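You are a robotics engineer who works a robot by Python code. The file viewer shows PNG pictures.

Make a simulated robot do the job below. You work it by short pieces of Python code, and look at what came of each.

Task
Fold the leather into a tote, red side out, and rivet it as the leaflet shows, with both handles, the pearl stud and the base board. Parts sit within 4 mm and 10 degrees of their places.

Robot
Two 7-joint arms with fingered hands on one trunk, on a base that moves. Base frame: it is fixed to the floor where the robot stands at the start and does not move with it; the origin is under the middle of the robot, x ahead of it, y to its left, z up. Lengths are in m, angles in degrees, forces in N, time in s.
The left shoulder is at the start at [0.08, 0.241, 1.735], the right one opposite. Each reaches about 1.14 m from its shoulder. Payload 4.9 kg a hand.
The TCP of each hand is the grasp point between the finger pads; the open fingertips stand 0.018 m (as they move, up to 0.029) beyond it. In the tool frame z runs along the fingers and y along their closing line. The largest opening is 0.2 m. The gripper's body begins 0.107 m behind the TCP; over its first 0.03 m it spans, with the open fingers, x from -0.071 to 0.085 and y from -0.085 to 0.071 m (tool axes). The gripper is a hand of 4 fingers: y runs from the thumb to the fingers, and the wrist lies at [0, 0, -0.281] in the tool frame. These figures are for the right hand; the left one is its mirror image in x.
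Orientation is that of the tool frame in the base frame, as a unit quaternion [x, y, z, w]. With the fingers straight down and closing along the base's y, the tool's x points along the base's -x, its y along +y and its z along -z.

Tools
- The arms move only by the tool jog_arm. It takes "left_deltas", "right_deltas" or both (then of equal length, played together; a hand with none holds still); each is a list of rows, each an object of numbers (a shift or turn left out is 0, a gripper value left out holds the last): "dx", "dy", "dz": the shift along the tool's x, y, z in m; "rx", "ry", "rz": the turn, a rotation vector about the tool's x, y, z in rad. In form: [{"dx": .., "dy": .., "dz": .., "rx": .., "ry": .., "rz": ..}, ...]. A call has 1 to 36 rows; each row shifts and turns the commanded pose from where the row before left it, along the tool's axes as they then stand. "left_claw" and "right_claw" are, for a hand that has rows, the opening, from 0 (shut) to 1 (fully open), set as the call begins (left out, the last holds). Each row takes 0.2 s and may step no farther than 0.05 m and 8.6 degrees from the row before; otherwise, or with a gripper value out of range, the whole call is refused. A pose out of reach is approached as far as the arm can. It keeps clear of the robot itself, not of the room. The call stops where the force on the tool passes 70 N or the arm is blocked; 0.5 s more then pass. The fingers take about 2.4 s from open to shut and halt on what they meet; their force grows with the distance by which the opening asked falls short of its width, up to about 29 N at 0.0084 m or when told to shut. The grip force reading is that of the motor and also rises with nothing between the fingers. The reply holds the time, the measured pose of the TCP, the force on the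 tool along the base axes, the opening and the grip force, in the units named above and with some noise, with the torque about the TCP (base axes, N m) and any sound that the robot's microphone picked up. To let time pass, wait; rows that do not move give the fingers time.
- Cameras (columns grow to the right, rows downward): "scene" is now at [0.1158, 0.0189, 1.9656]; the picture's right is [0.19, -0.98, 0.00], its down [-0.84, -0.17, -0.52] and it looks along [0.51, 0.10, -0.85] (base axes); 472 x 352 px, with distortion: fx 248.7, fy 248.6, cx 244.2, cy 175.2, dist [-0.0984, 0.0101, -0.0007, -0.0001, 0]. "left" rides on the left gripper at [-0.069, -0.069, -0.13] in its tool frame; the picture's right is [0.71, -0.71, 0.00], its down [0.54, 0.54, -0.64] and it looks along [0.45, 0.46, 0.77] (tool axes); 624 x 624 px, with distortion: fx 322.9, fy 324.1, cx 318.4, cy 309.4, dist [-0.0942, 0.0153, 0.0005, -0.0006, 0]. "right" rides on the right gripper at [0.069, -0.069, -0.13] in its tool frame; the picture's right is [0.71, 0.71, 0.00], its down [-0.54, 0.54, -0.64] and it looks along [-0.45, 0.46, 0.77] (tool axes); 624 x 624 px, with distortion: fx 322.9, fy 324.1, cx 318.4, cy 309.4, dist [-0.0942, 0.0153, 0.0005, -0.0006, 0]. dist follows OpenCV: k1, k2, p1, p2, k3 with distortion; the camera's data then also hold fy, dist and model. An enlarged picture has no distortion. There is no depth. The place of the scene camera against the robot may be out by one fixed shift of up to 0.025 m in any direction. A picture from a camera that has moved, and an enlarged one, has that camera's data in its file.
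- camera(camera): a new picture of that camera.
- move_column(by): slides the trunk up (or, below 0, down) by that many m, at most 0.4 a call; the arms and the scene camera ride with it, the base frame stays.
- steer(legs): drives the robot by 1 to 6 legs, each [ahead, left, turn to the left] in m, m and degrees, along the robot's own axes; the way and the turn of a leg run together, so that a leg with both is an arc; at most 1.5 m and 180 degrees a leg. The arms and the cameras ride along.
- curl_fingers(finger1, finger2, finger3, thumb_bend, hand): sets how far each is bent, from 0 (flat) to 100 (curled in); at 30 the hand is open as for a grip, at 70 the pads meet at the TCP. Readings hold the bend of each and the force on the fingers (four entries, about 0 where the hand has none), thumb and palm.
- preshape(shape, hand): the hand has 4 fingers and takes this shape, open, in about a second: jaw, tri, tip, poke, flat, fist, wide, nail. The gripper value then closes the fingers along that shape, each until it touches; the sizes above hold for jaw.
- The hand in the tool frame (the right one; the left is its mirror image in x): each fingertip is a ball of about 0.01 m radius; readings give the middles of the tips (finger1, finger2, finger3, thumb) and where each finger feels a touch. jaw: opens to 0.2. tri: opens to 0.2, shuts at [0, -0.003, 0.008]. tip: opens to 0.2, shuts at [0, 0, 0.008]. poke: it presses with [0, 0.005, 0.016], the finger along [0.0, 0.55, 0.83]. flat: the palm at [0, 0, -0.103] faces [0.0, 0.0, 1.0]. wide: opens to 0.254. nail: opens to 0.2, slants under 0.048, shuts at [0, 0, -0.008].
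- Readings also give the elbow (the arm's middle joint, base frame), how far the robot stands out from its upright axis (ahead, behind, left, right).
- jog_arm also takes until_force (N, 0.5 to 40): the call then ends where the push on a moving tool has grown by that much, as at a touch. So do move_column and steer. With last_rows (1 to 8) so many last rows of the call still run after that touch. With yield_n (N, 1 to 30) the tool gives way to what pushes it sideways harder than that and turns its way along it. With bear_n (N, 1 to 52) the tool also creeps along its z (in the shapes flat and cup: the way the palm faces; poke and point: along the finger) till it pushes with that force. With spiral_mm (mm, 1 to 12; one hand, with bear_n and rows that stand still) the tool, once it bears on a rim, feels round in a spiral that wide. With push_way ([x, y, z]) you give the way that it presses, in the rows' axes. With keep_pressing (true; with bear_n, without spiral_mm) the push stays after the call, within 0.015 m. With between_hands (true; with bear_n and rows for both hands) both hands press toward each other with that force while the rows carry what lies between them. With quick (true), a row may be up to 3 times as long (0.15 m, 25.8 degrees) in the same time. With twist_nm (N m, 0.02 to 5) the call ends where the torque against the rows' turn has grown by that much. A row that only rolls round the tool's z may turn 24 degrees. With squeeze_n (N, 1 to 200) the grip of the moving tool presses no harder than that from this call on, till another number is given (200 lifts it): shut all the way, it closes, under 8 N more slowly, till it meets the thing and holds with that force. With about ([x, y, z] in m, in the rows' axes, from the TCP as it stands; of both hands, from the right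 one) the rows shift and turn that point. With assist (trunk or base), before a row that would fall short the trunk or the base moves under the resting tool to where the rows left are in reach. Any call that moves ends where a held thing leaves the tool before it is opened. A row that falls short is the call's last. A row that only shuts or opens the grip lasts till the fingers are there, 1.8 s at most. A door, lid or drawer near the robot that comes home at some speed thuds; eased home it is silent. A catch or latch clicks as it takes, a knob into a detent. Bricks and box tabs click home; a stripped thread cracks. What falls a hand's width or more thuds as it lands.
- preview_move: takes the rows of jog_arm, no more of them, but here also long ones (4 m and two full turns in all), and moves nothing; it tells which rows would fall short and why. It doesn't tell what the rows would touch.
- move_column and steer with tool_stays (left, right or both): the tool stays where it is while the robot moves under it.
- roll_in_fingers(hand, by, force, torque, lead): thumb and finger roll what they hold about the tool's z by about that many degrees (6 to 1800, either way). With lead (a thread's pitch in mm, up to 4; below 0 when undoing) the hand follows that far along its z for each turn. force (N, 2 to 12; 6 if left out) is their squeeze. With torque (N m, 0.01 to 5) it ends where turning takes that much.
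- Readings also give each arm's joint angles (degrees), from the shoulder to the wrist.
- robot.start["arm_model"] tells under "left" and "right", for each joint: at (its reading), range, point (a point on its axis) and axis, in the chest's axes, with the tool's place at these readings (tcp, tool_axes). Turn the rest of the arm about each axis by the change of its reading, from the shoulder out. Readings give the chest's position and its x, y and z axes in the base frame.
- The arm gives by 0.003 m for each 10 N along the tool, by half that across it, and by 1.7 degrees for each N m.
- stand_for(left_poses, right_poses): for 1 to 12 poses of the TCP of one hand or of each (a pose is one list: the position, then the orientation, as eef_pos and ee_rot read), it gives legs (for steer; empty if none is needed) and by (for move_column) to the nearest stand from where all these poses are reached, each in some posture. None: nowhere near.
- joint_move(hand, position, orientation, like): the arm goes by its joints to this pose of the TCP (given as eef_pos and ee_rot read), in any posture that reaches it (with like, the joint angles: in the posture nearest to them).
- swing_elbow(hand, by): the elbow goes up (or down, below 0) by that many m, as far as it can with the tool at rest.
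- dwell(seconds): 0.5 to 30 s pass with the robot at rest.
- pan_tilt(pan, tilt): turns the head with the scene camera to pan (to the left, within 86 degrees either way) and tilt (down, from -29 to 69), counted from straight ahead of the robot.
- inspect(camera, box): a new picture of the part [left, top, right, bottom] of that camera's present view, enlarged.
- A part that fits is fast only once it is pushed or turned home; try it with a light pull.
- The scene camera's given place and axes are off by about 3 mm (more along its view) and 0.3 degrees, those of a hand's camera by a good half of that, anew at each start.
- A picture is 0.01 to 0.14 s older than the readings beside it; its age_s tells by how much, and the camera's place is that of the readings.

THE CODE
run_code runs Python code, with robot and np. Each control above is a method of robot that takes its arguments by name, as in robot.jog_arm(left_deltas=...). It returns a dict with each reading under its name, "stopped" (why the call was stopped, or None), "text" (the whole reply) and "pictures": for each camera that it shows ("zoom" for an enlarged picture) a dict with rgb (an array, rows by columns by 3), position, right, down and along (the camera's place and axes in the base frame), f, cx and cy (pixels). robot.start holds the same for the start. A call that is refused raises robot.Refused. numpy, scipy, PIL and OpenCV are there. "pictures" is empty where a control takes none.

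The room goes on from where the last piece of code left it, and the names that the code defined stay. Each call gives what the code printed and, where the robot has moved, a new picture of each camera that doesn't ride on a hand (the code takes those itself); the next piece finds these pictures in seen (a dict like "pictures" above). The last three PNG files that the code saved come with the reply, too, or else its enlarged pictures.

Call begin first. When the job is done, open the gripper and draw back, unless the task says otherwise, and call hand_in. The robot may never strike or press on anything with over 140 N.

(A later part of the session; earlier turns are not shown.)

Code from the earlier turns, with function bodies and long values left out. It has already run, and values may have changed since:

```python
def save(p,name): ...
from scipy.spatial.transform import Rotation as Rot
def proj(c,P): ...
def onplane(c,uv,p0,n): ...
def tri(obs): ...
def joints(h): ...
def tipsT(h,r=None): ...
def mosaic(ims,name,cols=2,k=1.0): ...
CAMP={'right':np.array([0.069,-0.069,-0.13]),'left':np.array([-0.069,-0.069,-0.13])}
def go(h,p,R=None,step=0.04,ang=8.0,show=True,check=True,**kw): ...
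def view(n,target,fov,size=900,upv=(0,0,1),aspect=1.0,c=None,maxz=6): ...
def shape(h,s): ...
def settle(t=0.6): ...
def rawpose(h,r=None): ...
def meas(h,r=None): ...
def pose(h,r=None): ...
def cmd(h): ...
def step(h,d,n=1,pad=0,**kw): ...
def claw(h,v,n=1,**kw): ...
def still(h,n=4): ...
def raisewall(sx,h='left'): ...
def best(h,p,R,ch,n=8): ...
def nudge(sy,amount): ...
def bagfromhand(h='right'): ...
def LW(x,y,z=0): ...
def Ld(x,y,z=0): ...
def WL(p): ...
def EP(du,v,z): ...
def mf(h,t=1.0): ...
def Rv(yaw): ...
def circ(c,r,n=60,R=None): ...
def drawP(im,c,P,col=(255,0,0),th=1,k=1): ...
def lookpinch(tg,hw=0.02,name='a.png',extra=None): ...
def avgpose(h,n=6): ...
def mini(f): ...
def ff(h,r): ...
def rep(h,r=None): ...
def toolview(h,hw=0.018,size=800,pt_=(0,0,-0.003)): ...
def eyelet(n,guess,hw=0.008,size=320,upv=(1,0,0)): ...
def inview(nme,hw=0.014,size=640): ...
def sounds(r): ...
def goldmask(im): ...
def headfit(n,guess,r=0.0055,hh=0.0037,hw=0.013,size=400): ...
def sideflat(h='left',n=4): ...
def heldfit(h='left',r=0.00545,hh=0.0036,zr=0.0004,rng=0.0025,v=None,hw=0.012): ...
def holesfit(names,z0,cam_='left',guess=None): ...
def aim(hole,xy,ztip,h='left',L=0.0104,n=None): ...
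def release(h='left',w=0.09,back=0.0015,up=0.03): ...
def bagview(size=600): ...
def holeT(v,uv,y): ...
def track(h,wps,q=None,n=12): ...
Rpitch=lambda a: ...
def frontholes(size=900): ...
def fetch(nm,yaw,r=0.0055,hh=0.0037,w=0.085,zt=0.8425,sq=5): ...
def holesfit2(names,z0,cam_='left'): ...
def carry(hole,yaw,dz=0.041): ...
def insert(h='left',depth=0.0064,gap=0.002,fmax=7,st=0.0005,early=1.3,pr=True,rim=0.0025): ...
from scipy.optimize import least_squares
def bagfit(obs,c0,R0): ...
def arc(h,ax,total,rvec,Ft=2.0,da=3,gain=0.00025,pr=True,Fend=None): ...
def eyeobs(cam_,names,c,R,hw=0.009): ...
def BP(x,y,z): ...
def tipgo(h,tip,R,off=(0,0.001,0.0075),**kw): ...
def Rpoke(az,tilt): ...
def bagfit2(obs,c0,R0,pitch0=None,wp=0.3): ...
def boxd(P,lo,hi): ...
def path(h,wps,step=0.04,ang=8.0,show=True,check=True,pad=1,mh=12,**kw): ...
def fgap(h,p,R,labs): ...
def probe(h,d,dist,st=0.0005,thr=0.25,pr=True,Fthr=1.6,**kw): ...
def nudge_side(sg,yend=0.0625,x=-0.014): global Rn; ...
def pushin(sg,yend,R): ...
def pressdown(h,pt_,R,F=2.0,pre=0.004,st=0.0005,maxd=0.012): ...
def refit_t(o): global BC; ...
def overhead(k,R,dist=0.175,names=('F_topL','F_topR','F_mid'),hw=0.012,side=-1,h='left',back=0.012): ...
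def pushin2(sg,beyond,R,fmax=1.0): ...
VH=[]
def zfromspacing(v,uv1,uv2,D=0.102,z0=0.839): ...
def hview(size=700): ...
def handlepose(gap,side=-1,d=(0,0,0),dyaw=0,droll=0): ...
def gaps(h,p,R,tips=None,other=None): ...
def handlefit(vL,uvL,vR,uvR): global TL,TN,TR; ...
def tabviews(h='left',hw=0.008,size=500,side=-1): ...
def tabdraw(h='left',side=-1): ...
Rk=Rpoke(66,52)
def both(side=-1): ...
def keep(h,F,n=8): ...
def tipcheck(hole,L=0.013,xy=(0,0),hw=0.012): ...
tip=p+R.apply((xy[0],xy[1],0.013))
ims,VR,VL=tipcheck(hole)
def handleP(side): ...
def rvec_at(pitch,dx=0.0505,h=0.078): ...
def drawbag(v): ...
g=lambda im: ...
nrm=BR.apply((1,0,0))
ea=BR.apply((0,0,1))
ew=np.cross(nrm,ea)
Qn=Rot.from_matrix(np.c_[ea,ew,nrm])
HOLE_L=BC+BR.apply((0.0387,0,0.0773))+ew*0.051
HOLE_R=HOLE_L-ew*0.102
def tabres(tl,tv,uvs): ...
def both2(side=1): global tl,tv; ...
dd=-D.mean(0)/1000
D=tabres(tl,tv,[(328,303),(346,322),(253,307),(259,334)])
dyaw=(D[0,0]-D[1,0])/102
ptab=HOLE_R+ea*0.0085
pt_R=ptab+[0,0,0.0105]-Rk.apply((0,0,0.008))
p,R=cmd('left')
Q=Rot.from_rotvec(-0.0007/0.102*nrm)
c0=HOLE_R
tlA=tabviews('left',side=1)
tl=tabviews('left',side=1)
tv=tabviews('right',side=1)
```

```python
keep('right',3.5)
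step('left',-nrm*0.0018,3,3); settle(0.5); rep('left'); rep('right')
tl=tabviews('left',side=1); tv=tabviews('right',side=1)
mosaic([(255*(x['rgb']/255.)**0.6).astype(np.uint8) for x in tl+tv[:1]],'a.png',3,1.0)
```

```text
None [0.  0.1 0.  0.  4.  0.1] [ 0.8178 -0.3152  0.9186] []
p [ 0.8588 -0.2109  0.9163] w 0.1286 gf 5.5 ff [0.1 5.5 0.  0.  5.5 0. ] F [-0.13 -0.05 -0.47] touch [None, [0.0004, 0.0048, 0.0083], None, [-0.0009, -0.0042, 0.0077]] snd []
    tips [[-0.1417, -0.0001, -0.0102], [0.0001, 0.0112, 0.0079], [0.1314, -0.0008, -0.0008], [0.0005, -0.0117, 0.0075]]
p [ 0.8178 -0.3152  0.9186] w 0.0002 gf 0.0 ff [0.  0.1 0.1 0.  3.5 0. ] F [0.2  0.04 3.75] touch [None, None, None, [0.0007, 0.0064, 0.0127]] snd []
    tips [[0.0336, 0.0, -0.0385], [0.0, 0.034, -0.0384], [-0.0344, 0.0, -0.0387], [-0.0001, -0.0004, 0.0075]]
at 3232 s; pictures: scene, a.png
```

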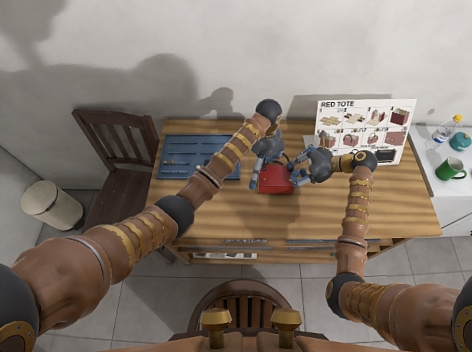

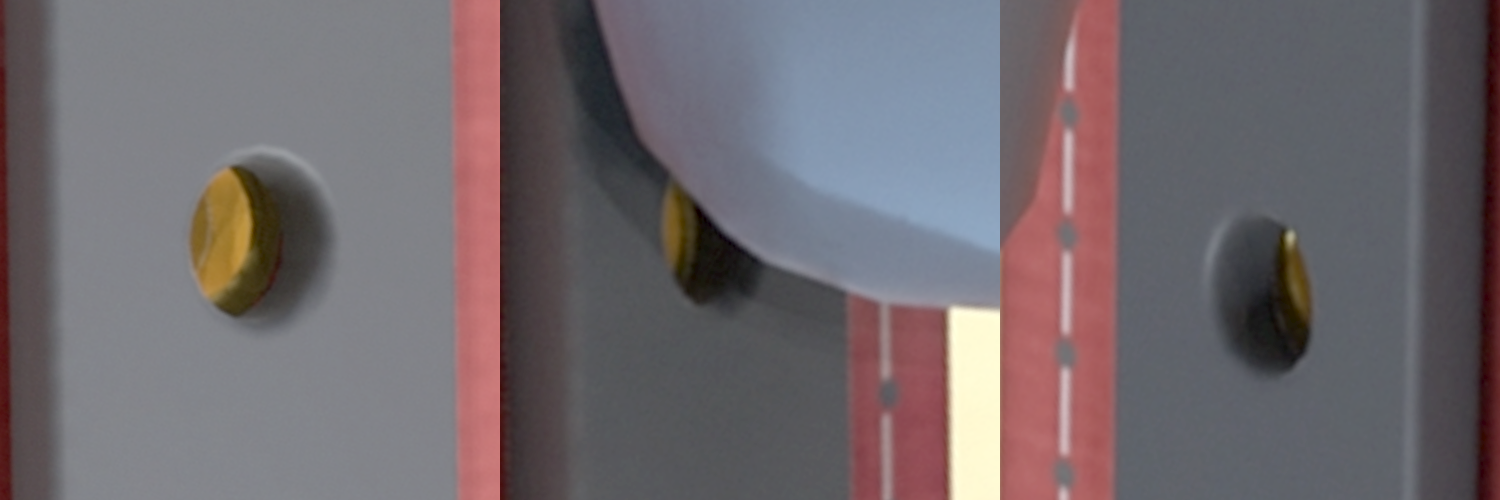

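```python
step('left',ea*0.0005-nrm*0.0008,2,3); settle(0.5); rep('left')
tlA=tabviews('left',side=1); tvA=tabviews('right',side=1)
r=claw('left',0.09,3); rep('left',r); settle(0.5)
tl=tabviews('left',side=1); tv=tabviews('right',side=1)
mosaic([(255*(x['rgb']/255.)**0.6).astype(np.uint8) for x in tlA+tvA[:1]+tl+tv[:1]],'a.png',3,1.0); rep('right')
```

```text
p [ 0.8592 -0.2108  0.9155] w 0.1286 gf 5.3 ff [0.  5.7 0.1 0.1 5.4 0. ] F [-0.23 -0.33  0.09] touch [None, [0.0005, 0.0037, 0.0074], None, [0.0001, -0.0042, 0.007]] snd []
    tips [[-0.1417, -0.0001, -0.0102], [0.0001, 0.0112, 0.0079], [0.1314, -0.0008, -0.0008], [0.0005, -0.0117, 0.0075]]
p [ 0.8592 -0.2108  0.9155] w 0.0182 gf 0.2 ff [0.1 0.  0.  0.  0.1 0. ] F [0.15 0.1  0.12] touch None snd []
    tips [[-0.1456, 0.0, -0.0126], [-0.0003, 0.019, 0.0075], [0.1442, -0.0002, -0.0113], [-0.0007, -0.0188, 0.0085]]
p [ 0.8178 -0.3152  0.9186] w 0.0002 gf 0.1 ff [0.1 0.  0.  0.  4.  0.1] F [0.14 0.35 4.39] touch [None, None, None, [0.0005, 0.0066, 0.0129]] snd []
    tips [[0.0336, 0.0, -0.0385], [0.0, 0.034, -0.0384], [-0.0344, 0.0, -0.0387], [0.0005, 0.0011, 0.0082]]
at 3238 s; pictures: scene, a.png
```

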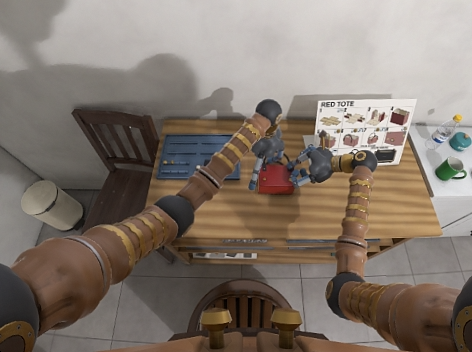

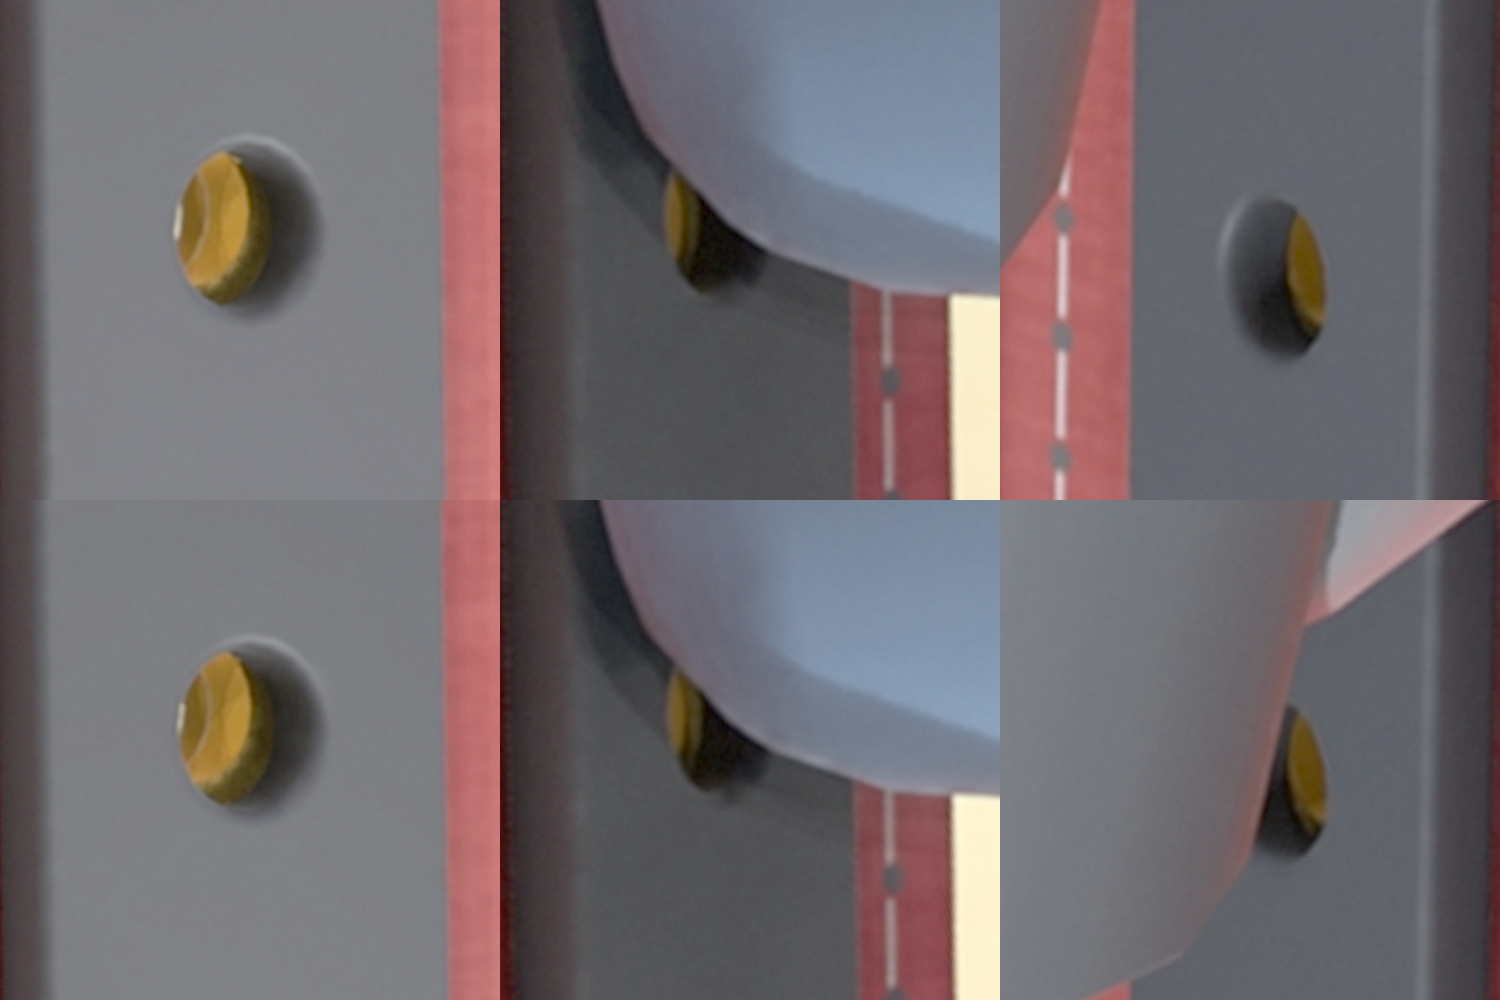

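```python
HOLE_L,e=tri([(tlA[0],np.array((247,228))),(tvA[0],np.array((272,277)))]); print(HOLE_L,e)
step('left',nrm*0.03,6,1)
Ro=Qn*Rv(-125); cpos=HOLE_L+nrm*0.18
po=cpos-Ro.apply(CAMP['left']); print(po,gaps('left',po,Ro))
go('left',po,Ro,step=0.015,show=False); settle(0.6)
VH=view('left',HOLE_L,0.005,600,upv=ea); save(VH,'a.png'); print(VH['position']-HOLE_L); rep('right')
```

```text
[ 0.8114 -0.2063  0.9061] [array([ 5.2, 23.6]), array([  0.6, -24.3])]
[ 0.8249 -0.3023  0.9571] {'hand': (-19, 'f2tip'), 'bag': (33, 'thtip'), 'hF': (104, 'f2tip'), 'table': (118, 'f2tip'), 'tray': (182, 'f1tip'), 'leaflet': (19, 'f3tip')}
Traceback (most recent call last):
  File "code274", line 5, in <module>
    go('left',po,Ro,step=0.015,show=False); settle(0.6)
    ~~^^^^^^^^^^^^^^^^^^^^^^^^^^^^^^^^^^^^
  File "code11", line 23, in go
    return path(h,[(p,R)],step,ang,show,check,**kw)
  File "code190", line 31, in path
    if worst['hand'][0]<mh or worst['leaflet'][0]<5 or worst['table'][0]<0: raise RuntimeError(('too close',worst))
                                                                            ^^^^^^^^^^^^^^^^^^^^^^^^^^^^^^^^^^^^^^^
RuntimeError: ('too close', {'hand': (-19, 'f2tip'), 'bag': (25, 'f2tip'), 'hF': (90, 'thtip'), 'table': (108, 'thtip'), 'tray': (129, 'thtip'), 'leaflet': (19, 'f3tip')})
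at 3240 s; pictures: scene
```

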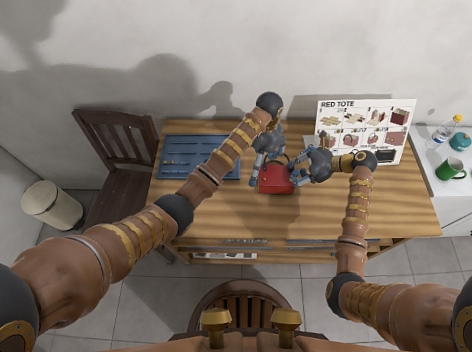

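```python
for yw in (-110,-90,-75,-60,-45,-30,-15,0,20):
    for dist in (0.18,0.2):
        Ro=Qn*Rv(yw); po=HOLE_L+nrm*dist-Ro.apply(CAMP['left']); gp=gaps('left',po,Ro); print(yw,dist,np.round(po,3),gp['hand'],gp['leaflet'],gp['bag'])
```

```text
-110 0.18 [ 0.849 -0.295  0.959] (0, 'f2') (60, 'f3tip') (35, 'f2tip')
-110 0.2 [ 0.848 -0.295  0.979] (3, 'f2') (60, 'f3tip') (55, 'f2tip')
-90 0.18 [ 0.877 -0.275  0.961] (22, 'f1tip') (92, 'f2') (53, 'f1tip')
-90 0.2 [ 0.875 -0.275  0.981] (31, 'f1tip') (98, 'f2') (69, 'thtip')
-75 0.18 [ 0.892 -0.255  0.962] (10, 'f1tip') (98, 'f2') (53, 'f1tip')
-75 0.2 [ 0.891 -0.255  0.982] (25, 'f1tip') (102, 'f2') (73, 'f1tip')
-60 0.18 [ 0.902 -0.231  0.963] (10, 'f1tip') (122, 'f2') (53, 'f1tip')
-60 0.2 [ 0.9   -0.231  0.983] (23, 'f1tip') (123, 'f2') (73, 'f1tip')
-45 0.18 [ 0.905 -0.206  0.963] (-3, 'f1tip') (144, 'f1tip') (53, 'f1tip')
-45 0.2 [ 0.903 -0.206  0.983] (2, 'f1tip') (151, 'f1tip') (73, 'f1tip')
-30 0.18 [ 0.902 -0.181  0.963] (1, 'f1tip') (130, 'f1tip') (53, 'f1tip')
-30 0.2 [ 0.9   -0.181  0.983] (6, 'f1tip') (136, 'f1tip') (73, 'f1tip')
-15 0.18 [ 0.892 -0.157  0.962] (25, 'f1tip') (124, 'f1tip') (59, 'f1tip')
-15 0.2 [ 0.89  -0.157  0.982] (30, 'f1tip') (130, 'f1tip') (74, 'thtip')
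0 0.18 [ 0.876 -0.137  0.961] (52, 'f1tip') (130, 'f1tip') (61, 'thtip')
0 0.2 [ 0.875 -0.137  0.981] (56, 'f1tip') (134, 'f1tip') (74, 'thtip')
20 0.18 [ 0.848 -0.118  0.959] (85, 'f1tip') (152, 'f1tip') (64, 'thtip')
20 0.2 [ 0.847 -0.118  0.979] (90, 'f1tip') (154, 'f1tip') (77, 'thtip')
at 3240 s; pictures: none, as the robot has not moved
```

```python
Ro=Qn*Rv(0); po=HOLE_L+nrm*0.18-Ro.apply(CAMP['left']); p,R=cmd('left')
path('left',[((0.88,-0.06,0.96),R),((0.88,-0.06,0.96),Ro),(po,Ro)],step=0.025,show=False); settle(0.6)
VH=view('left',HOLE_L,0.005,600,upv=ea); im=(255*(VH['rgb']/255.)**0.7).astype(np.uint8); mosaic([im],'a.png',cols=1); print(Qn.inv().apply(VH['position']-HOLE_L)); rep('right')
```

```text
[ 0.0013 -0.0011  0.1798]
p [ 0.8178 -0.3152  0.9186] w 0.0002 gf 0.1 ff [0. 0. 0. 0. 3. 0.] F [-0.04 -0.    2.29] touch [None, None, None, [-0.0003, 0.0072, 0.0133]] snd []
    tips [[0.0336, 0.0, -0.0385], [0.0, 0.034, -0.0384], [-0.0344, 0.0, -0.0387], [0.0004, -0.0003, 0.008]]
at 3247 s; pictures: scene, a.png
```

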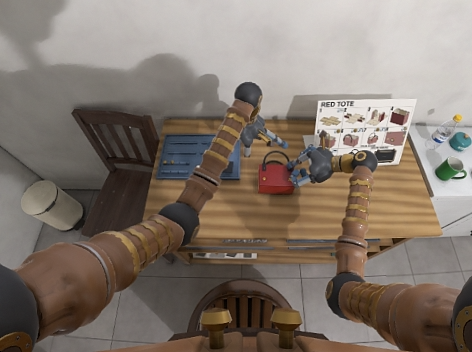

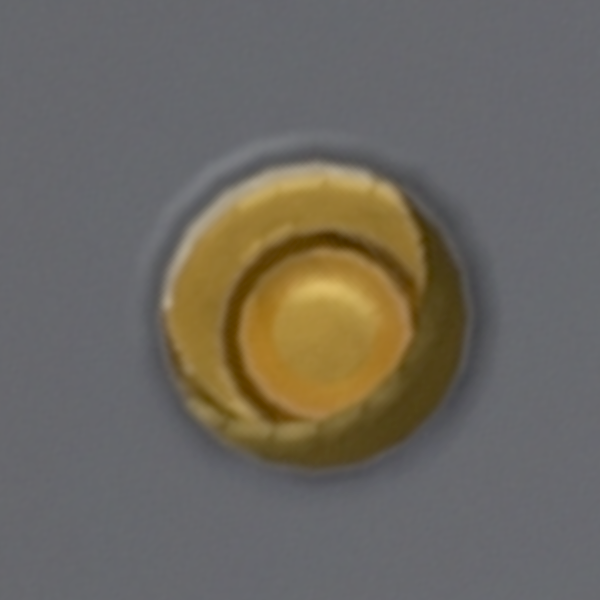

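```python
p,R=cmd('left')
path('left',[((0.875,0.10,0.95),Rv(0)),((0.86,0.15,0.94),Rv(-80)),((0.85,0.16,0.93),Rv(-165))],show=False)
shape('left','nail'); claw('left',0.108,2); print(joints('left'))
ok,ims=fetch('b1',-165,r=0.0075,hh=0.004,w=0.108,zt=0.842); print(ok); mosaic(ims,'a.png',cols=3); rep('right')
```

```text
[  28.3   22.5  -32.7   86.1   12.4 -104.7 -160.3]
head [0.8749 0.1916 0.844 ] 0.9485639305539632 [0.8759 0.1891 0.8761]
p [0.8748 0.1911 0.842 ] w 0.0222 gf 0.0 ff [0.  0.  0.  0.1 0.  0. ] F [ 0.28 -0.05 -0.44] touch None snd []
    tips [[-0.1462, 0.0, -0.0137], [0.0, 0.0205, -0.0083], [0.1402, 0.0002, -0.0083], [-0.0003, -0.0205, -0.0082]]
p [0.8748 0.1911 0.842 ] w 0.008 gf 5.5 ff [0.  6.  0.  0.  4.8 0. ] F [-0.87 -0.43  1.41] touch [None, [0.0006, 0.0078, -0.0003], None, [-0.0001, -0.0076, 0.0]] snd []
    tips [[-0.1215, 0.0005, 0.0044], [-0.0008, 0.0138, -0.0077], [0.1241, -0.0005, 0.0027], [0.0002, -0.0124, -0.0081]]
p [0.8749 0.1911 0.846 ] w 0.0077 gf 4.5 ff [0.  4.5 0.1 0.1 4.1 0. ] F [-0.64 -0.61  0.06] touch [None, [0.0003, 0.008, 0.0018], None, [-0.0003, -0.0076, 0.0009]] snd []
    tips [[-0.1215, 0.0005, 0.0044], [-0.0008, 0.0158, -0.0066], [0.1225, 0.0001, 0.0036], [0.0002, -0.0124, -0.0081]]
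True
p [ 0.8178 -0.3152  0.9186] w 0.0002 gf 0.0 ff [0.  0.1 0.  0.1 1.8 0. ] F [0.21 0.19 2.26] touch [None, None, None, [0.0003, 0.0064, 0.0138]] snd []
    tips [[0.0336, 0.0, -0.0385], [0.0, 0.034, -0.0384], [-0.0344, 0.0, -0.0387], [-0.0001, -0.0001, 0.008]]
at 3273 s; pictures: scene, a.png
```

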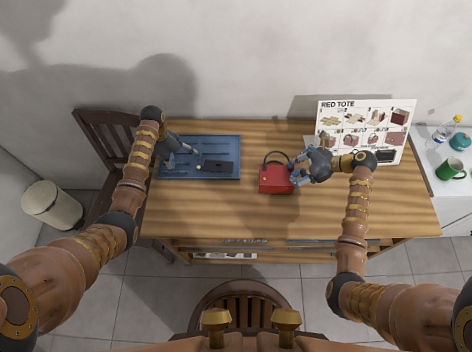

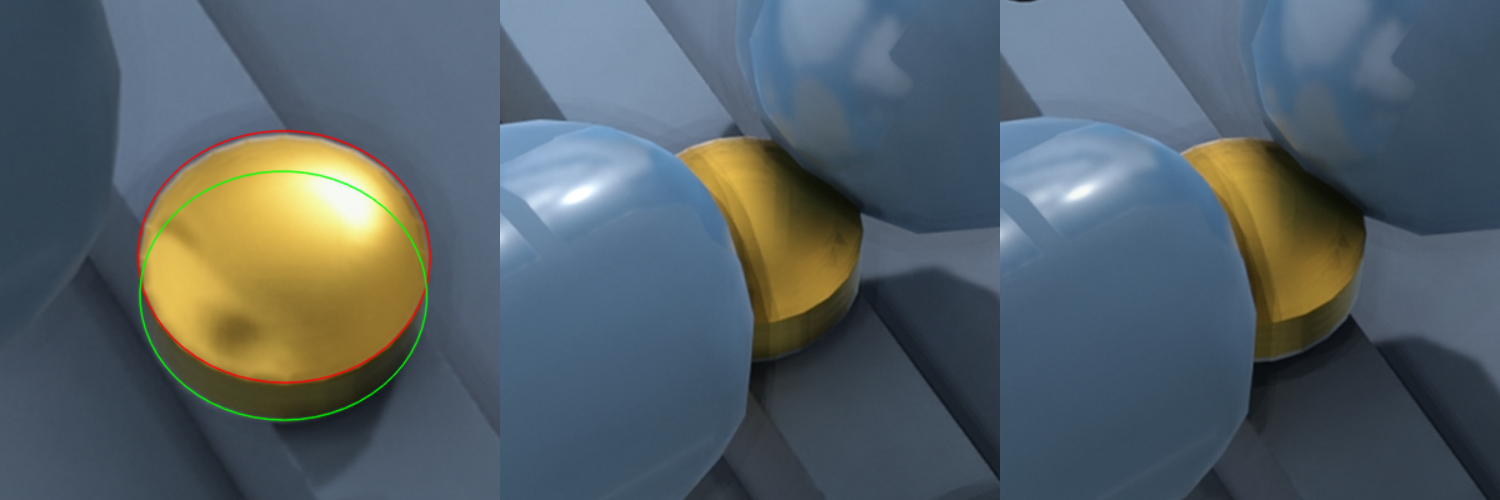

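```python
print(np.round(meas('right')[0],4) if False else '', np.round(rawpose('right')[0],4))
keep('right',3.5)
sideflat()
step('left',(0,0,0.011),8,1); rep('left')
p,R=cmd('left')
go('left',(p[0],p[1],0.945),R,step=0.012,show=False)
tg=HOLE_L+nrm*0.046; Ri=Qn*Rv(-125); print(gaps('left',HOLE_L+nrm*0.004,Ri))
path('left',[((0.84,0.0,0.95),Rv(-125)),(tg,Ri)],step=0.018,show=False); settle(0.6)
rep('left'); rep('right')
xy,out=heldfit(r=0.00745,hh=0.004,zr=0.0007,hw=0.014); print(xy)
V=view('left',HOLE_L,0.014,600,upv=ea); im=(255*(V['rgb']/255.)**0.7).astype(np.uint8); drawP(im,V,circ(HOLE_L,0.0025,R=Qn),(0,255,0))
VR=view('right',HOLE_L,0.014,600,upv=ea); im2=(255*(VR['rgb']/255.)**0.7).astype(np.uint8); drawP(im2,VR,circ(HOLE_L,0.0025,R=Qn),(0,255,0))
mosaic([out,im,im2],'m.png',cols=3)
```

```text
[ 0.8186 -0.3141  0.9193]
None [0.  0.1 0.  0.  3.4 0. ] [ 0.8178 -0.3131  0.9182] []
bend [10.0, 73.0, 3.0, 63.0] [0.1 4.5 0.  0.1 4.5 0.1]
p [0.8747 0.1911 0.857 ] w 0.1244 gf 4.7 ff [0.  4.5 0.1 0.1 4.6 0. ] F [-0.05  0.05 -0.15] touch [None, [-0.0008, 0.0076, 0.001], None, [-0.0003, -0.0067, 0.001]] snd []
    tips [[-0.1384, -0.0004, -0.0089], [0.0008, 0.0147, -0.0065], [0.1401, 0.0003, -0.0102], [0.0002, -0.0124, -0.0081]]
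{'hand': (35, 'f2'), 'bag': (1, 'f2tip'), 'hF': (72, 'f2tip'), 'table': (79, 'f1tip'), 'tray': (100, 'th'), 'leaflet': (118, 'f3tip')}
p [ 0.807  -0.2054  0.9512] w 0.1244 gf 4.6 ff [0.  4.5 0.1 0.  4.2 0. ] F [ 0.17 -0.3  -0.12] touch [None, [0.0002, 0.0081, 0.0009], None, [0.0007, -0.0077, 0.0018]] snd []
    tips [[-0.1384, -0.0004, -0.0089], [0.0008, 0.0147, -0.0065], [0.1401, 0.0003, -0.0102], [0.0002, -0.0124, -0.0081]]
p [ 0.8178 -0.3131  0.9182] w 0.0002 gf 0.1 ff [0.  0.1 0.  0.  3.3 0.1] F [0.32 0.25 3.48] touch [None, None, None, [0.0005, 0.0059, 0.0128]] snd []
    tips [[0.0336, 0.0, -0.0385], [0.0, 0.034, -0.0384], [-0.0344, 0.0, -0.0387], [-0.0001, -0.0001, 0.008]]
[0.0011 0.0009]
at 3295 s; pictures: scene, m.png
```

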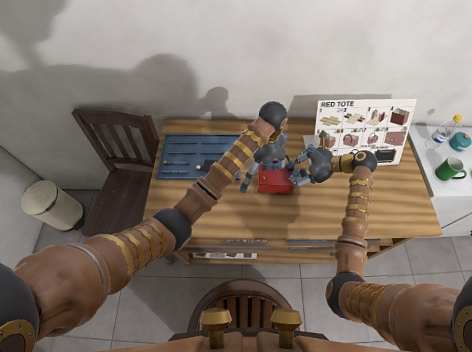

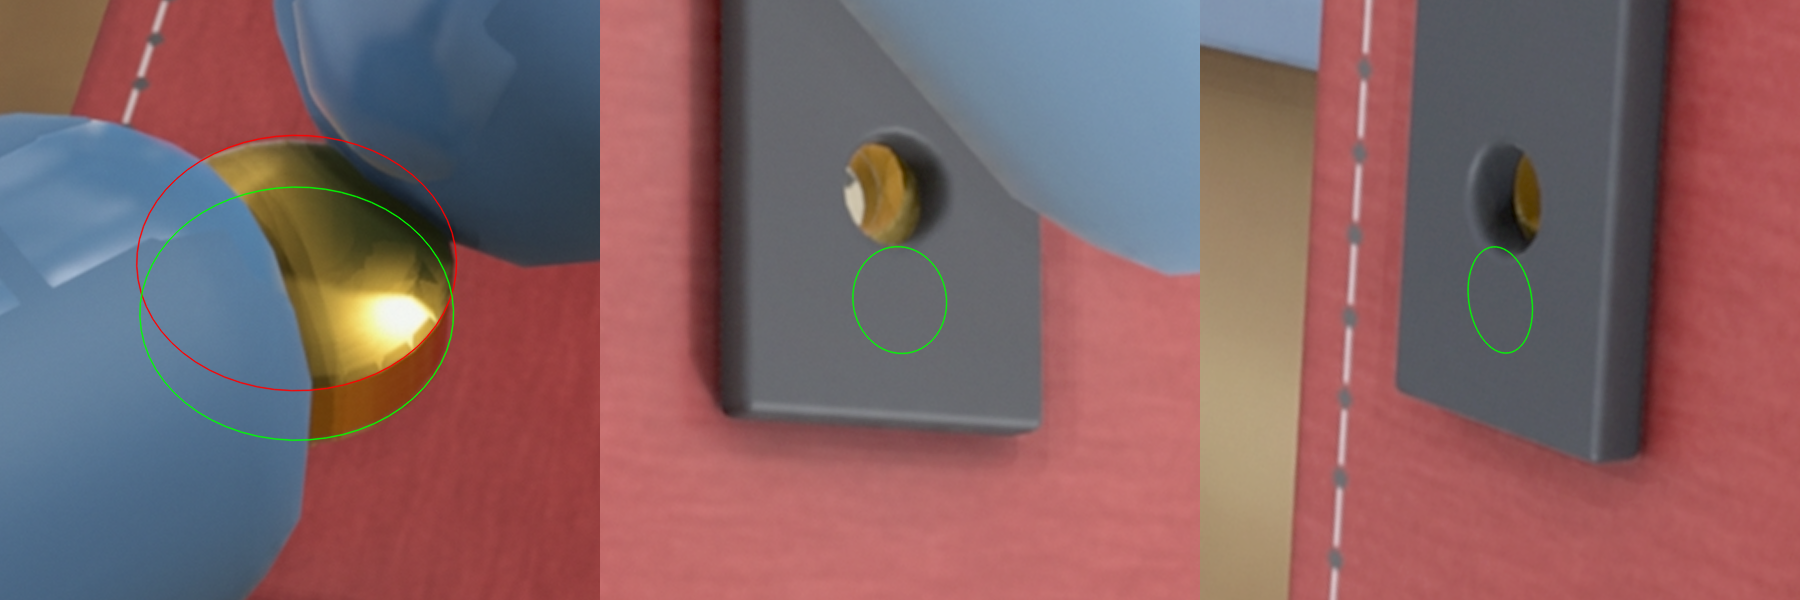

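```python
hole,e=tri([(V,np.array((296,188))),(VR,np.array((305,198)))]); print(hole,e)
hl=onplane(V,(296,188),hole,nrm); print(hl)
aimpt=hl+ea*0.0003+ew*0.0002
aim(aimpt,xy,0.007,L=0.013); settle(0.6); rep('left')
def chk(hole,hw=0.012):
    global VL,VR,tip
    p,R=pose('left'); tip=p+R.apply((xy[0],xy[1],0.013))
    VR=view('right',hole+nrm*0.004,hw,600,upv=nrm); VL=toolview('left',0.018,600,(0,0,0.008))
    ims=[(255*(v['rgb']/255.)**0.7).astype(np.uint8) for v in (VR,VL)]
    drawP(ims[0],VR,circ(tip,0.002,R=Qn),(255,0,0)); drawP(ims[0],VR,circ(hole,0.0025,R=Qn),(0,255,0)); drawP(ims[1],VL,circ(hole,0.0025,R=Qn),(0,255,0))
    tabo=hole+np.array([[-0.0107,-0.008],[-0.0107,0.008],[0.0243,0.008],[0.0243,-0.008],[-0.0107,-0.008]])@np.array([ea,ew]); drawP(ims[1],VL,tabo,(0,255,0))
    mosaic(ims,'m.png'); print('tip-hole',np.round(Qn.inv().apply(tip-hole)*1000,2))
chk(hl)
```

```text
[ 0.8164 -0.2063  0.9062] [array([1.1, 4.9]), array([-0.7, -5. ])]
[ 0.8166 -0.2062  0.9062]
p [ 0.8151 -0.2049  0.9262] w 0.1244 gf 4.8 ff [0.1 4.5 0.  0.  4.3 0. ] F [ 0.11  0.04 -0.05] touch [None, [0.0008, 0.0085, 0.0015], None, [-0.0001, -0.0076, 0.0003]] snd []
    tips [[-0.1384, -0.0004, -0.0089], [0.0008, 0.0147, -0.0065], [0.1401, 0.0003, -0.0102], [0.0002, -0.0124, -0.0081]]
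tip-hole [ 0.38 -0.02  7.09]
at 3299 s; pictures: scene, m.png
```

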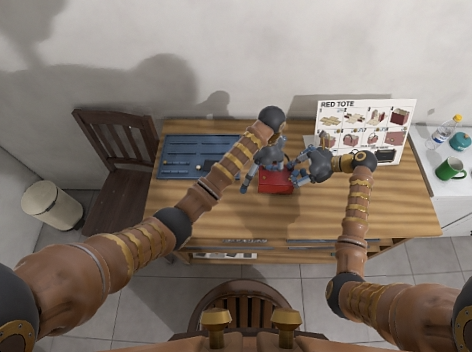

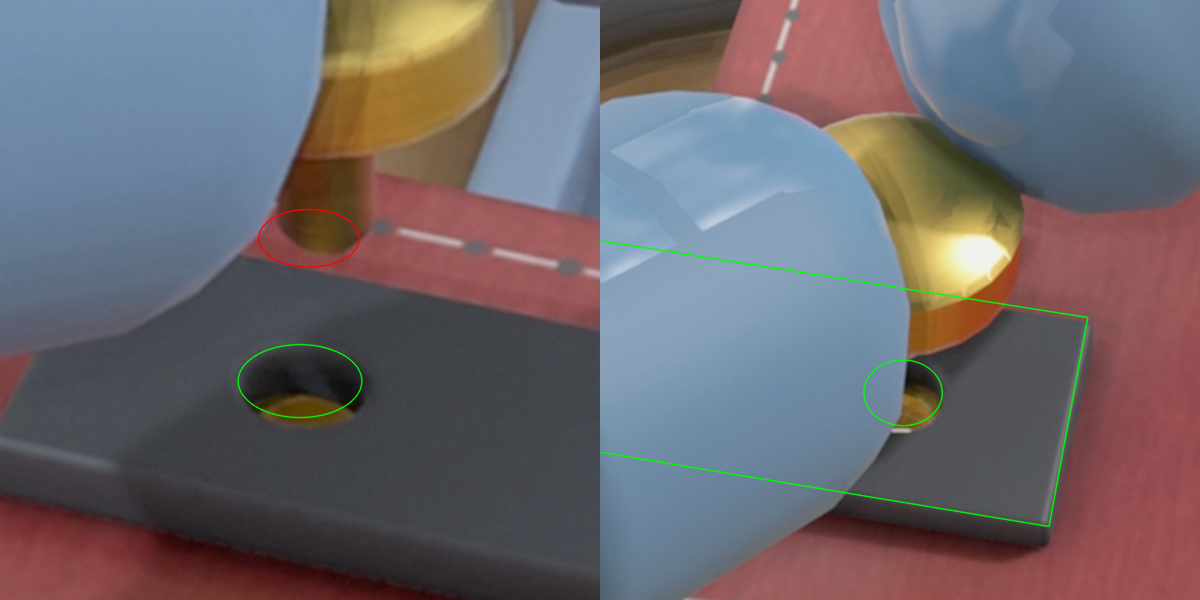

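```python
step('left',-ea*0.0004+ew*0.0002-nrm*0.005,3,2); settle(0.6); hl=hl-nrm*0.0005; chk(hl); rep('right')
```

```text
tip-hole [0.02 0.04 2.51]
p [ 0.8178 -0.3131  0.9182] w 0.0002 gf 0.1 ff [0.  0.  0.  0.1 3.3 0.1] F [0.37 0.17 3.13] touch [None, None, None, [0.0001, 0.0065, 0.0133]] snd []
    tips [[0.0336, 0.0, -0.0385], [0.0, 0.034, -0.0384], [-0.0344, 0.0, -0.0387], [-0.0001, -0.0001, 0.008]]
at 3302 s; pictures: scene, m.png
```

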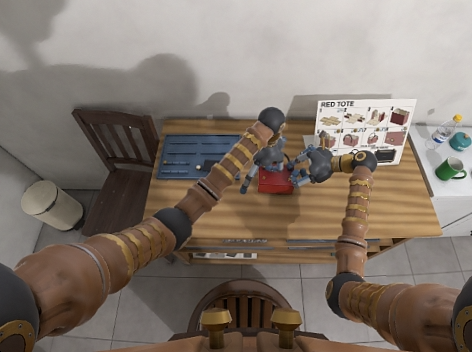

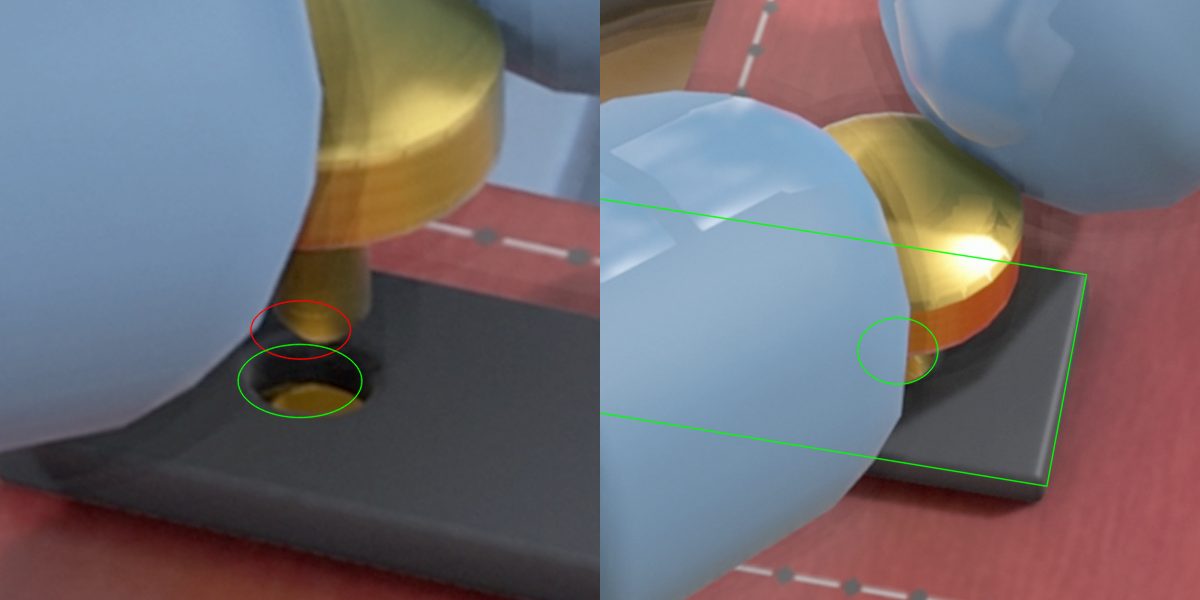

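```python
res=insert(depth=0.0083,gap=0.0025,rim=0.003); print(res); rep('left'); rep('right')
chk(hl)
```

```text
in 0.0 F [-0.  -0.3  0.1] ff [0.  5.2 0.  0.  4.4 0.1] []
in 0.5 F [-0.  -0.6  1. ] ff [0.1 5.  0.  0.  4.6 0. ] []
in 1.5 F [-0.1 -0.4  0. ] ff [0.  3.5 0.1 0.  2.9 0.1] []
('early', 0.0015, None)
p [ 0.816  -0.2032  0.9167] w 0.1238 gf 0.1 ff [0.1 0.1 0.  0.  0.1 0.1] F [ 0.3   0.27 -0.23] touch None snd []
    tips [[-0.1384, -0.0004, -0.0089], [0.001, 0.01, -0.0104], [0.1401, 0.0003, -0.0102], [0.0005, -0.0103, -0.0105]]
p [ 0.8178 -0.3131  0.9182] w 0.0002 gf 0.1 ff [0.1 0.1 0.  0.  1.6 0. ] F [ 0.32 -0.04  2.07] touch [None, None, None, [-0.0001, 0.0057, 0.0126]] snd []
    tips [[0.0336, 0.0, -0.0385], [0.0, 0.034, -0.0384], [-0.0344, 0.0, -0.0387], [-0.0006, -0.0009, 0.0083]]
tip-hole [ 0.51  1.79 -2.03]
at 3316 s; pictures: scene, m.png
```

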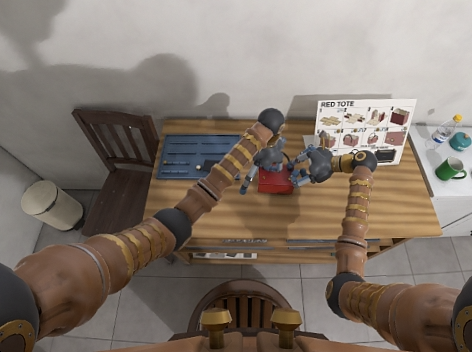

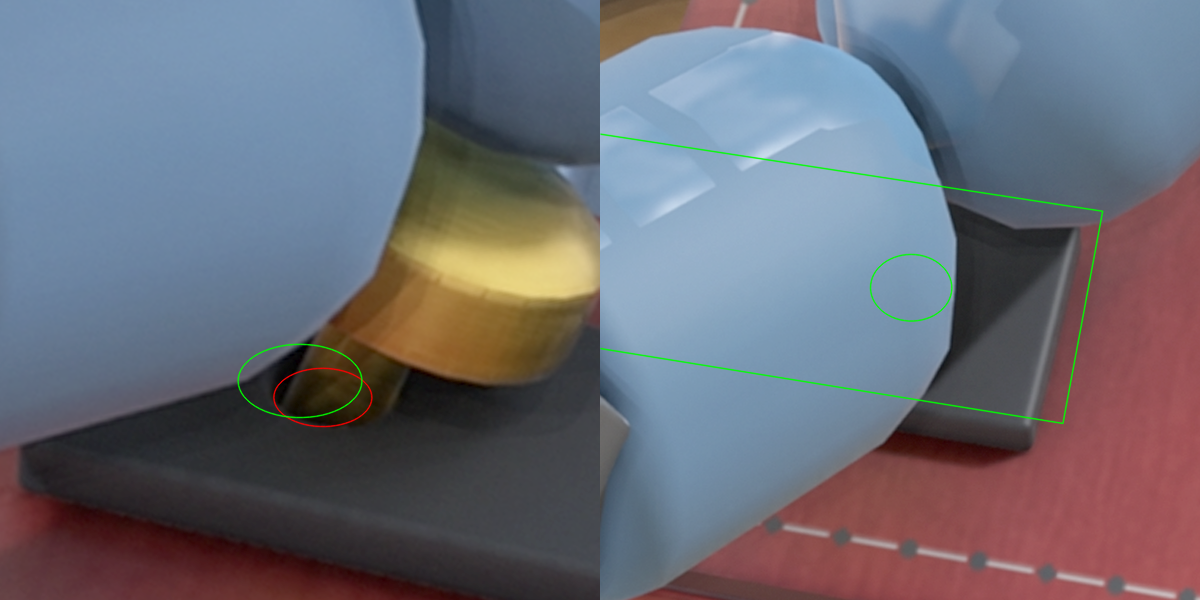

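```python
r=still('left',4); rep('left',r); rep('right',r); print(np.round(rawpose('left')[0],4))
VRa=view('right',hl+nrm*0.005+ea*0.004,0.02,800,upv=nrm); VLa=toolview('left',0.03,800,(0,0,0.008))
VS=view('scene',hl,0.04,800,upv=(0,0,1))
mosaic([(255*(v['rgb']/255.)**0.6).astype(np.uint8) for v in (VRa,VLa,VS)],'m.png',cols=3,k=0.8)
print(Qn.inv().apply(VRa['position']-hl))
```

```text
p [ 0.816  -0.2032  0.9167] w 0.1238 gf 0.0 ff [0.  0.1 0.1 0.1 0.1 0. ] F [0.24 0.43 0.12] touch None snd []
    tips [[-0.1384, -0.0004, -0.0089], [0.001, 0.01, -0.0104], [0.1401, 0.0003, -0.0102], [0.0005, -0.0103, -0.0105]]
p [ 0.8178 -0.3131  0.9182] w 0.0002 gf 0.0 ff [0.  0.  0.  0.1 1.6 0.1] F [-0.11  0.    2.  ] touch [None, None, None, [-0.0002, 0.0058, 0.0128]] snd []
    tips [[0.0336, 0.0, -0.0385], [0.0, 0.034, -0.0384], [-0.0344, 0.0, -0.0387], [-0.0006, -0.0009, 0.0083]]
[ 0.8153 -0.2028  0.916 ]
[ 0.0474 -0.1888  0.1429]
at 3317 s; pictures: scene, m.png
```

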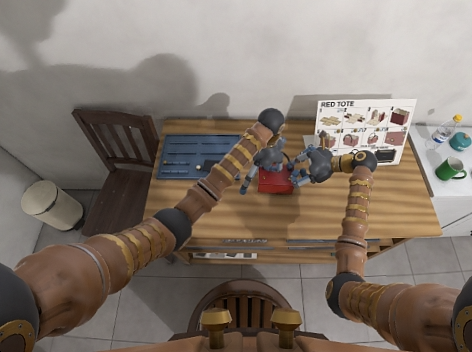

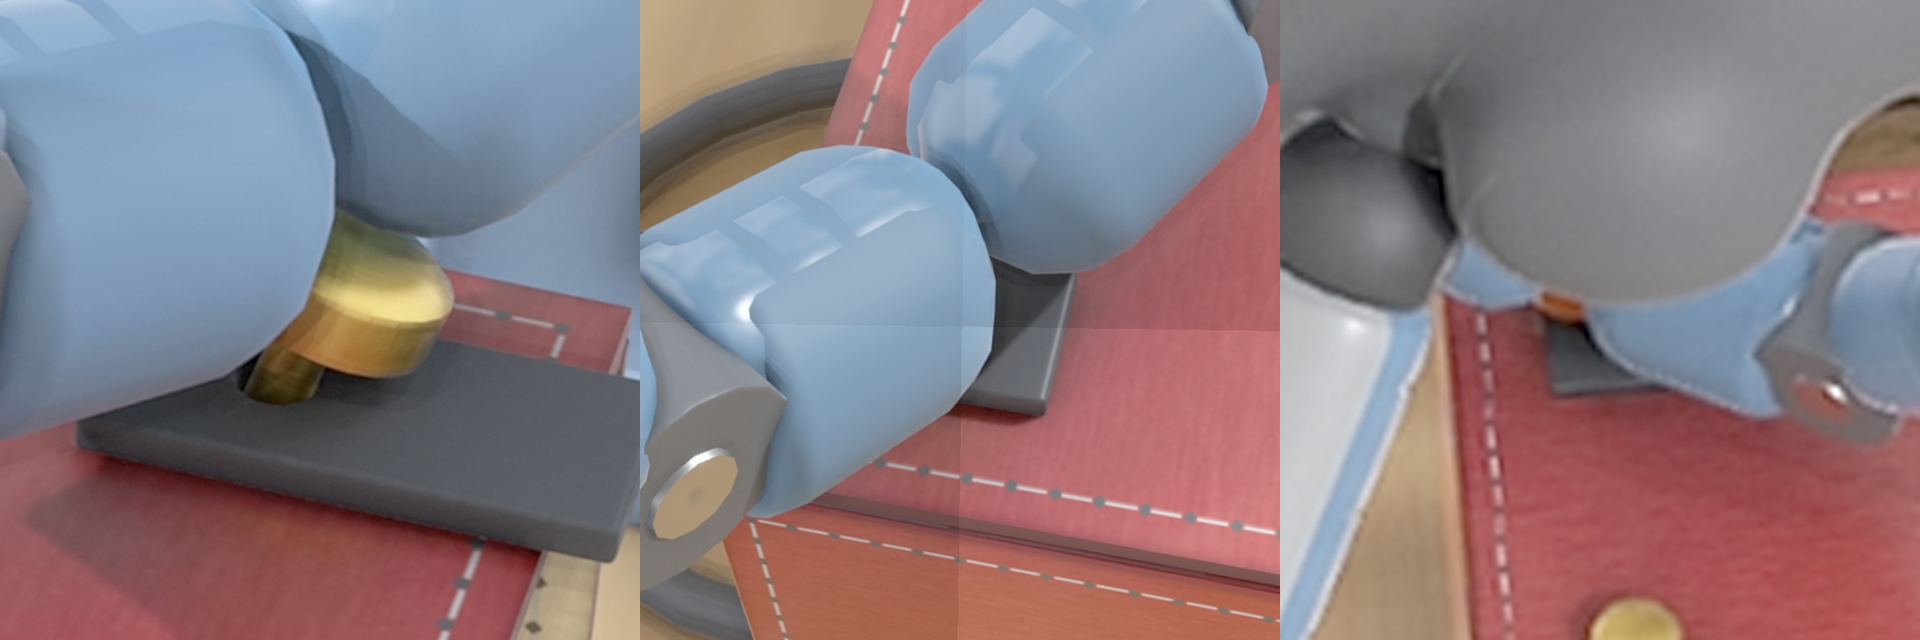

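```python
ims=[]
for d in (0.001,0.002,0.027):
    step('left',nrm*d,max(2,int(d/0.003)),2)
    VRa=view('right',hl+nrm*0.005+ea*0.004,0.016,600,upv=nrm); ims.append(VRa['rgb'])
settle(0.5)
VLa=view('left',hl+nrm*0.005+ea*0.004,0.016,600,upv=nrm); ims.append(VLa['rgb'])
mosaic([(255*(v/255.)**0.7).astype(np.uint8) for v in ims],'m.png',cols=2); rep('right')
```

```text
p [ 0.8178 -0.3131  0.9182] w 0.0002 gf 0.0 ff [0.  0.  0.1 0.  1.3 0. ] F [ 0.08 -0.17  2.08] touch [None, None, None, [-0.0004, 0.0065, 0.0129]] snd []
    tips [[0.0336, 0.0, -0.0385], [0.0, 0.034, -0.0384], [-0.0344, 0.0, -0.0387], [-0.0006, -0.0009, 0.0083]]
at 3324 s; pictures: scene, m.png
```

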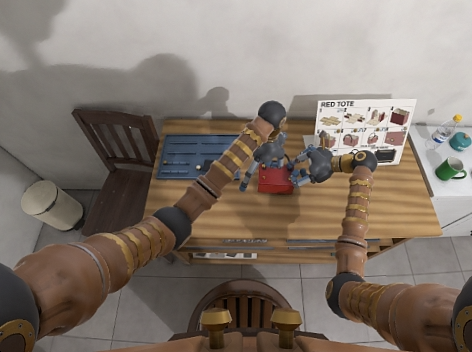

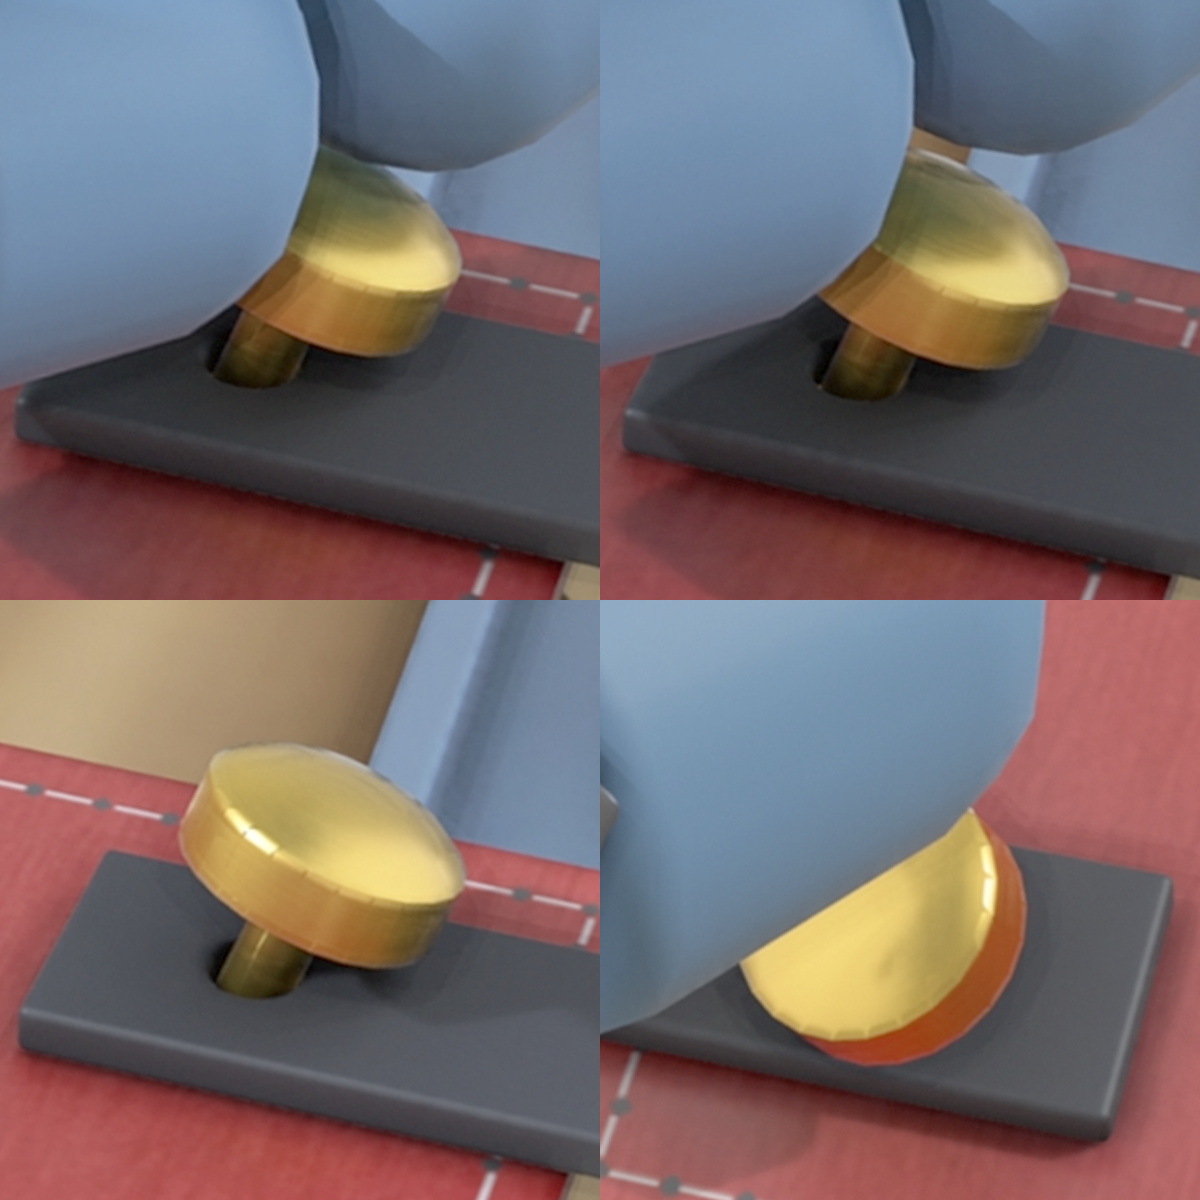

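```python
def axisR(n):
    n=n/np.linalg.norm(n); v=np.cross([0,0,1],n); s=np.linalg.norm(v)
    return Rot.from_rotvec(v/s*np.arctan2(s,n[2])) if s>1e-9 else Rot.identity()
def rivfit(obs,c0,n0,r=0.00745,hh=0.004):
    def res(x):
        n=np.array([x[3],x[4],1.]); n/=np.linalg.norm(n); Q=axisR(n); e=[]
        for v,top,bot in obs:
            for pts_,z in ((top,0),(bot,-hh)):
                if len(pts_)==0: continue
                q=proj(v,circ(x[:3]+n*z,r,720,R=Q)); d=np.linalg.norm(q[:,None]-np.array(pts_)[None],axis=2).min(0); e+=list(d)
        return np.array(e)
    s=least_squares(res,np.r_[c0,n0[:2]/n0[2]],x_scale=[1e-3]*3+[.1,.1],diff_step=None,method='trf',jac='3-point')
    n=np.array([s.x[3],s.x[4],1.]); n/=np.linalg.norm(n); return s.x[:3],n,np.sqrt(np.mean(s.fun**2))
obsR=(VRa,[(210,175),(228,210),(262,243),(310,275),(365,297),(410,302),(445,297),(465,280)],[(182,242),(215,285),(260,325),(320,353),(380,366),(415,362)])
obsL=(VLa,[(145,375),(165,410),(205,434),(255,439),(300,425),(345,392),(380,340),(392,285),(385,235)],[(215,445),(270,464),(330,445),(390,400),(420,345),(424,290)])
cR_,nR_,e=rivfit([obsR,obsL],hl+[0.005,0,0.009],np.array([0.35,0,0.93])); print(cR_,nR_,e,np.degrees(np.arccos(nR_@nrm)),Qn.inv().apply(nR_))
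hR_=onplane(VRa,(258,372),hl,nrm); print('hole',hR_,'tip',cR_-nR_*0.0123,Qn.inv().apply(cR_-nR_*0.0123-hR_))
ims=[]
for v in (VRa,VLa):
    im=(255*(v['rgb']/255.)**0.7).astype(np.uint8); drawP(im,v,circ(cR_,0.00745,R=axisR(nR_))); drawP(im,v,circ(cR_-nR_*0.004,0.00745,R=axisR(nR_)),(0,255,0)); drawP(im,v,circ(cR_-nR_*0.0123,0.002,R=axisR(nR_)),(0,255,255)); ims.append(im)
mosaic(ims,'m.png')
lean=np.degrees(np.arctan2(*Qn.inv().apply(nR_)[[1,0]])); print(lean)
tipsN=[[-0.12,0,0.004],[0,0.0205,-0.008],[0.12,0,0.004],[0,-0.0205,-0.008]]
for yw in (lean-90,lean-100,lean-110): print(yw,gaps('left',cR_-nrm*0.002,Qn*Rv(yw),tipsN))
```

```text
[ 0.8215 -0.2035  0.9146] [0.3104 0.2189 0.9251] 1.8641852515243118 25.977815347976804 [0.3797 0.2183 0.899 ]
hole [ 0.8184 -0.2064  0.9058] tip [ 0.8176 -0.2062  0.9032] [-0.001   0.0002 -0.0026]
29.894763453012366
-60.10523654698763 {'hand': (36, 'f1'), 'bag': (4, 'thtip'), 'hF': (76, 'f2tip'), 'table': (70, 'f1tip'), 'tray': (75, 'f3tip'), 'leaflet': (152, 'f2')}
-70.10523654698764 {'hand': (30, 'f2'), 'bag': (4, 'f2tip'), 'hF': (76, 'f2tip'), 'table': (69, 'f1tip'), 'tray': (84, 'f3tip'), 'leaflet': (152, 'f2')}
-80.10523654698764 {'hand': (22, 'f2'), 'bag': (4, 'f2tip'), 'hF': (76, 'f2tip'), 'table': (68, 'f1tip'), 'tray': (92, 'th'), 'leaflet': (154, 'f2')}
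at 3324 s; pictures: m.png
```

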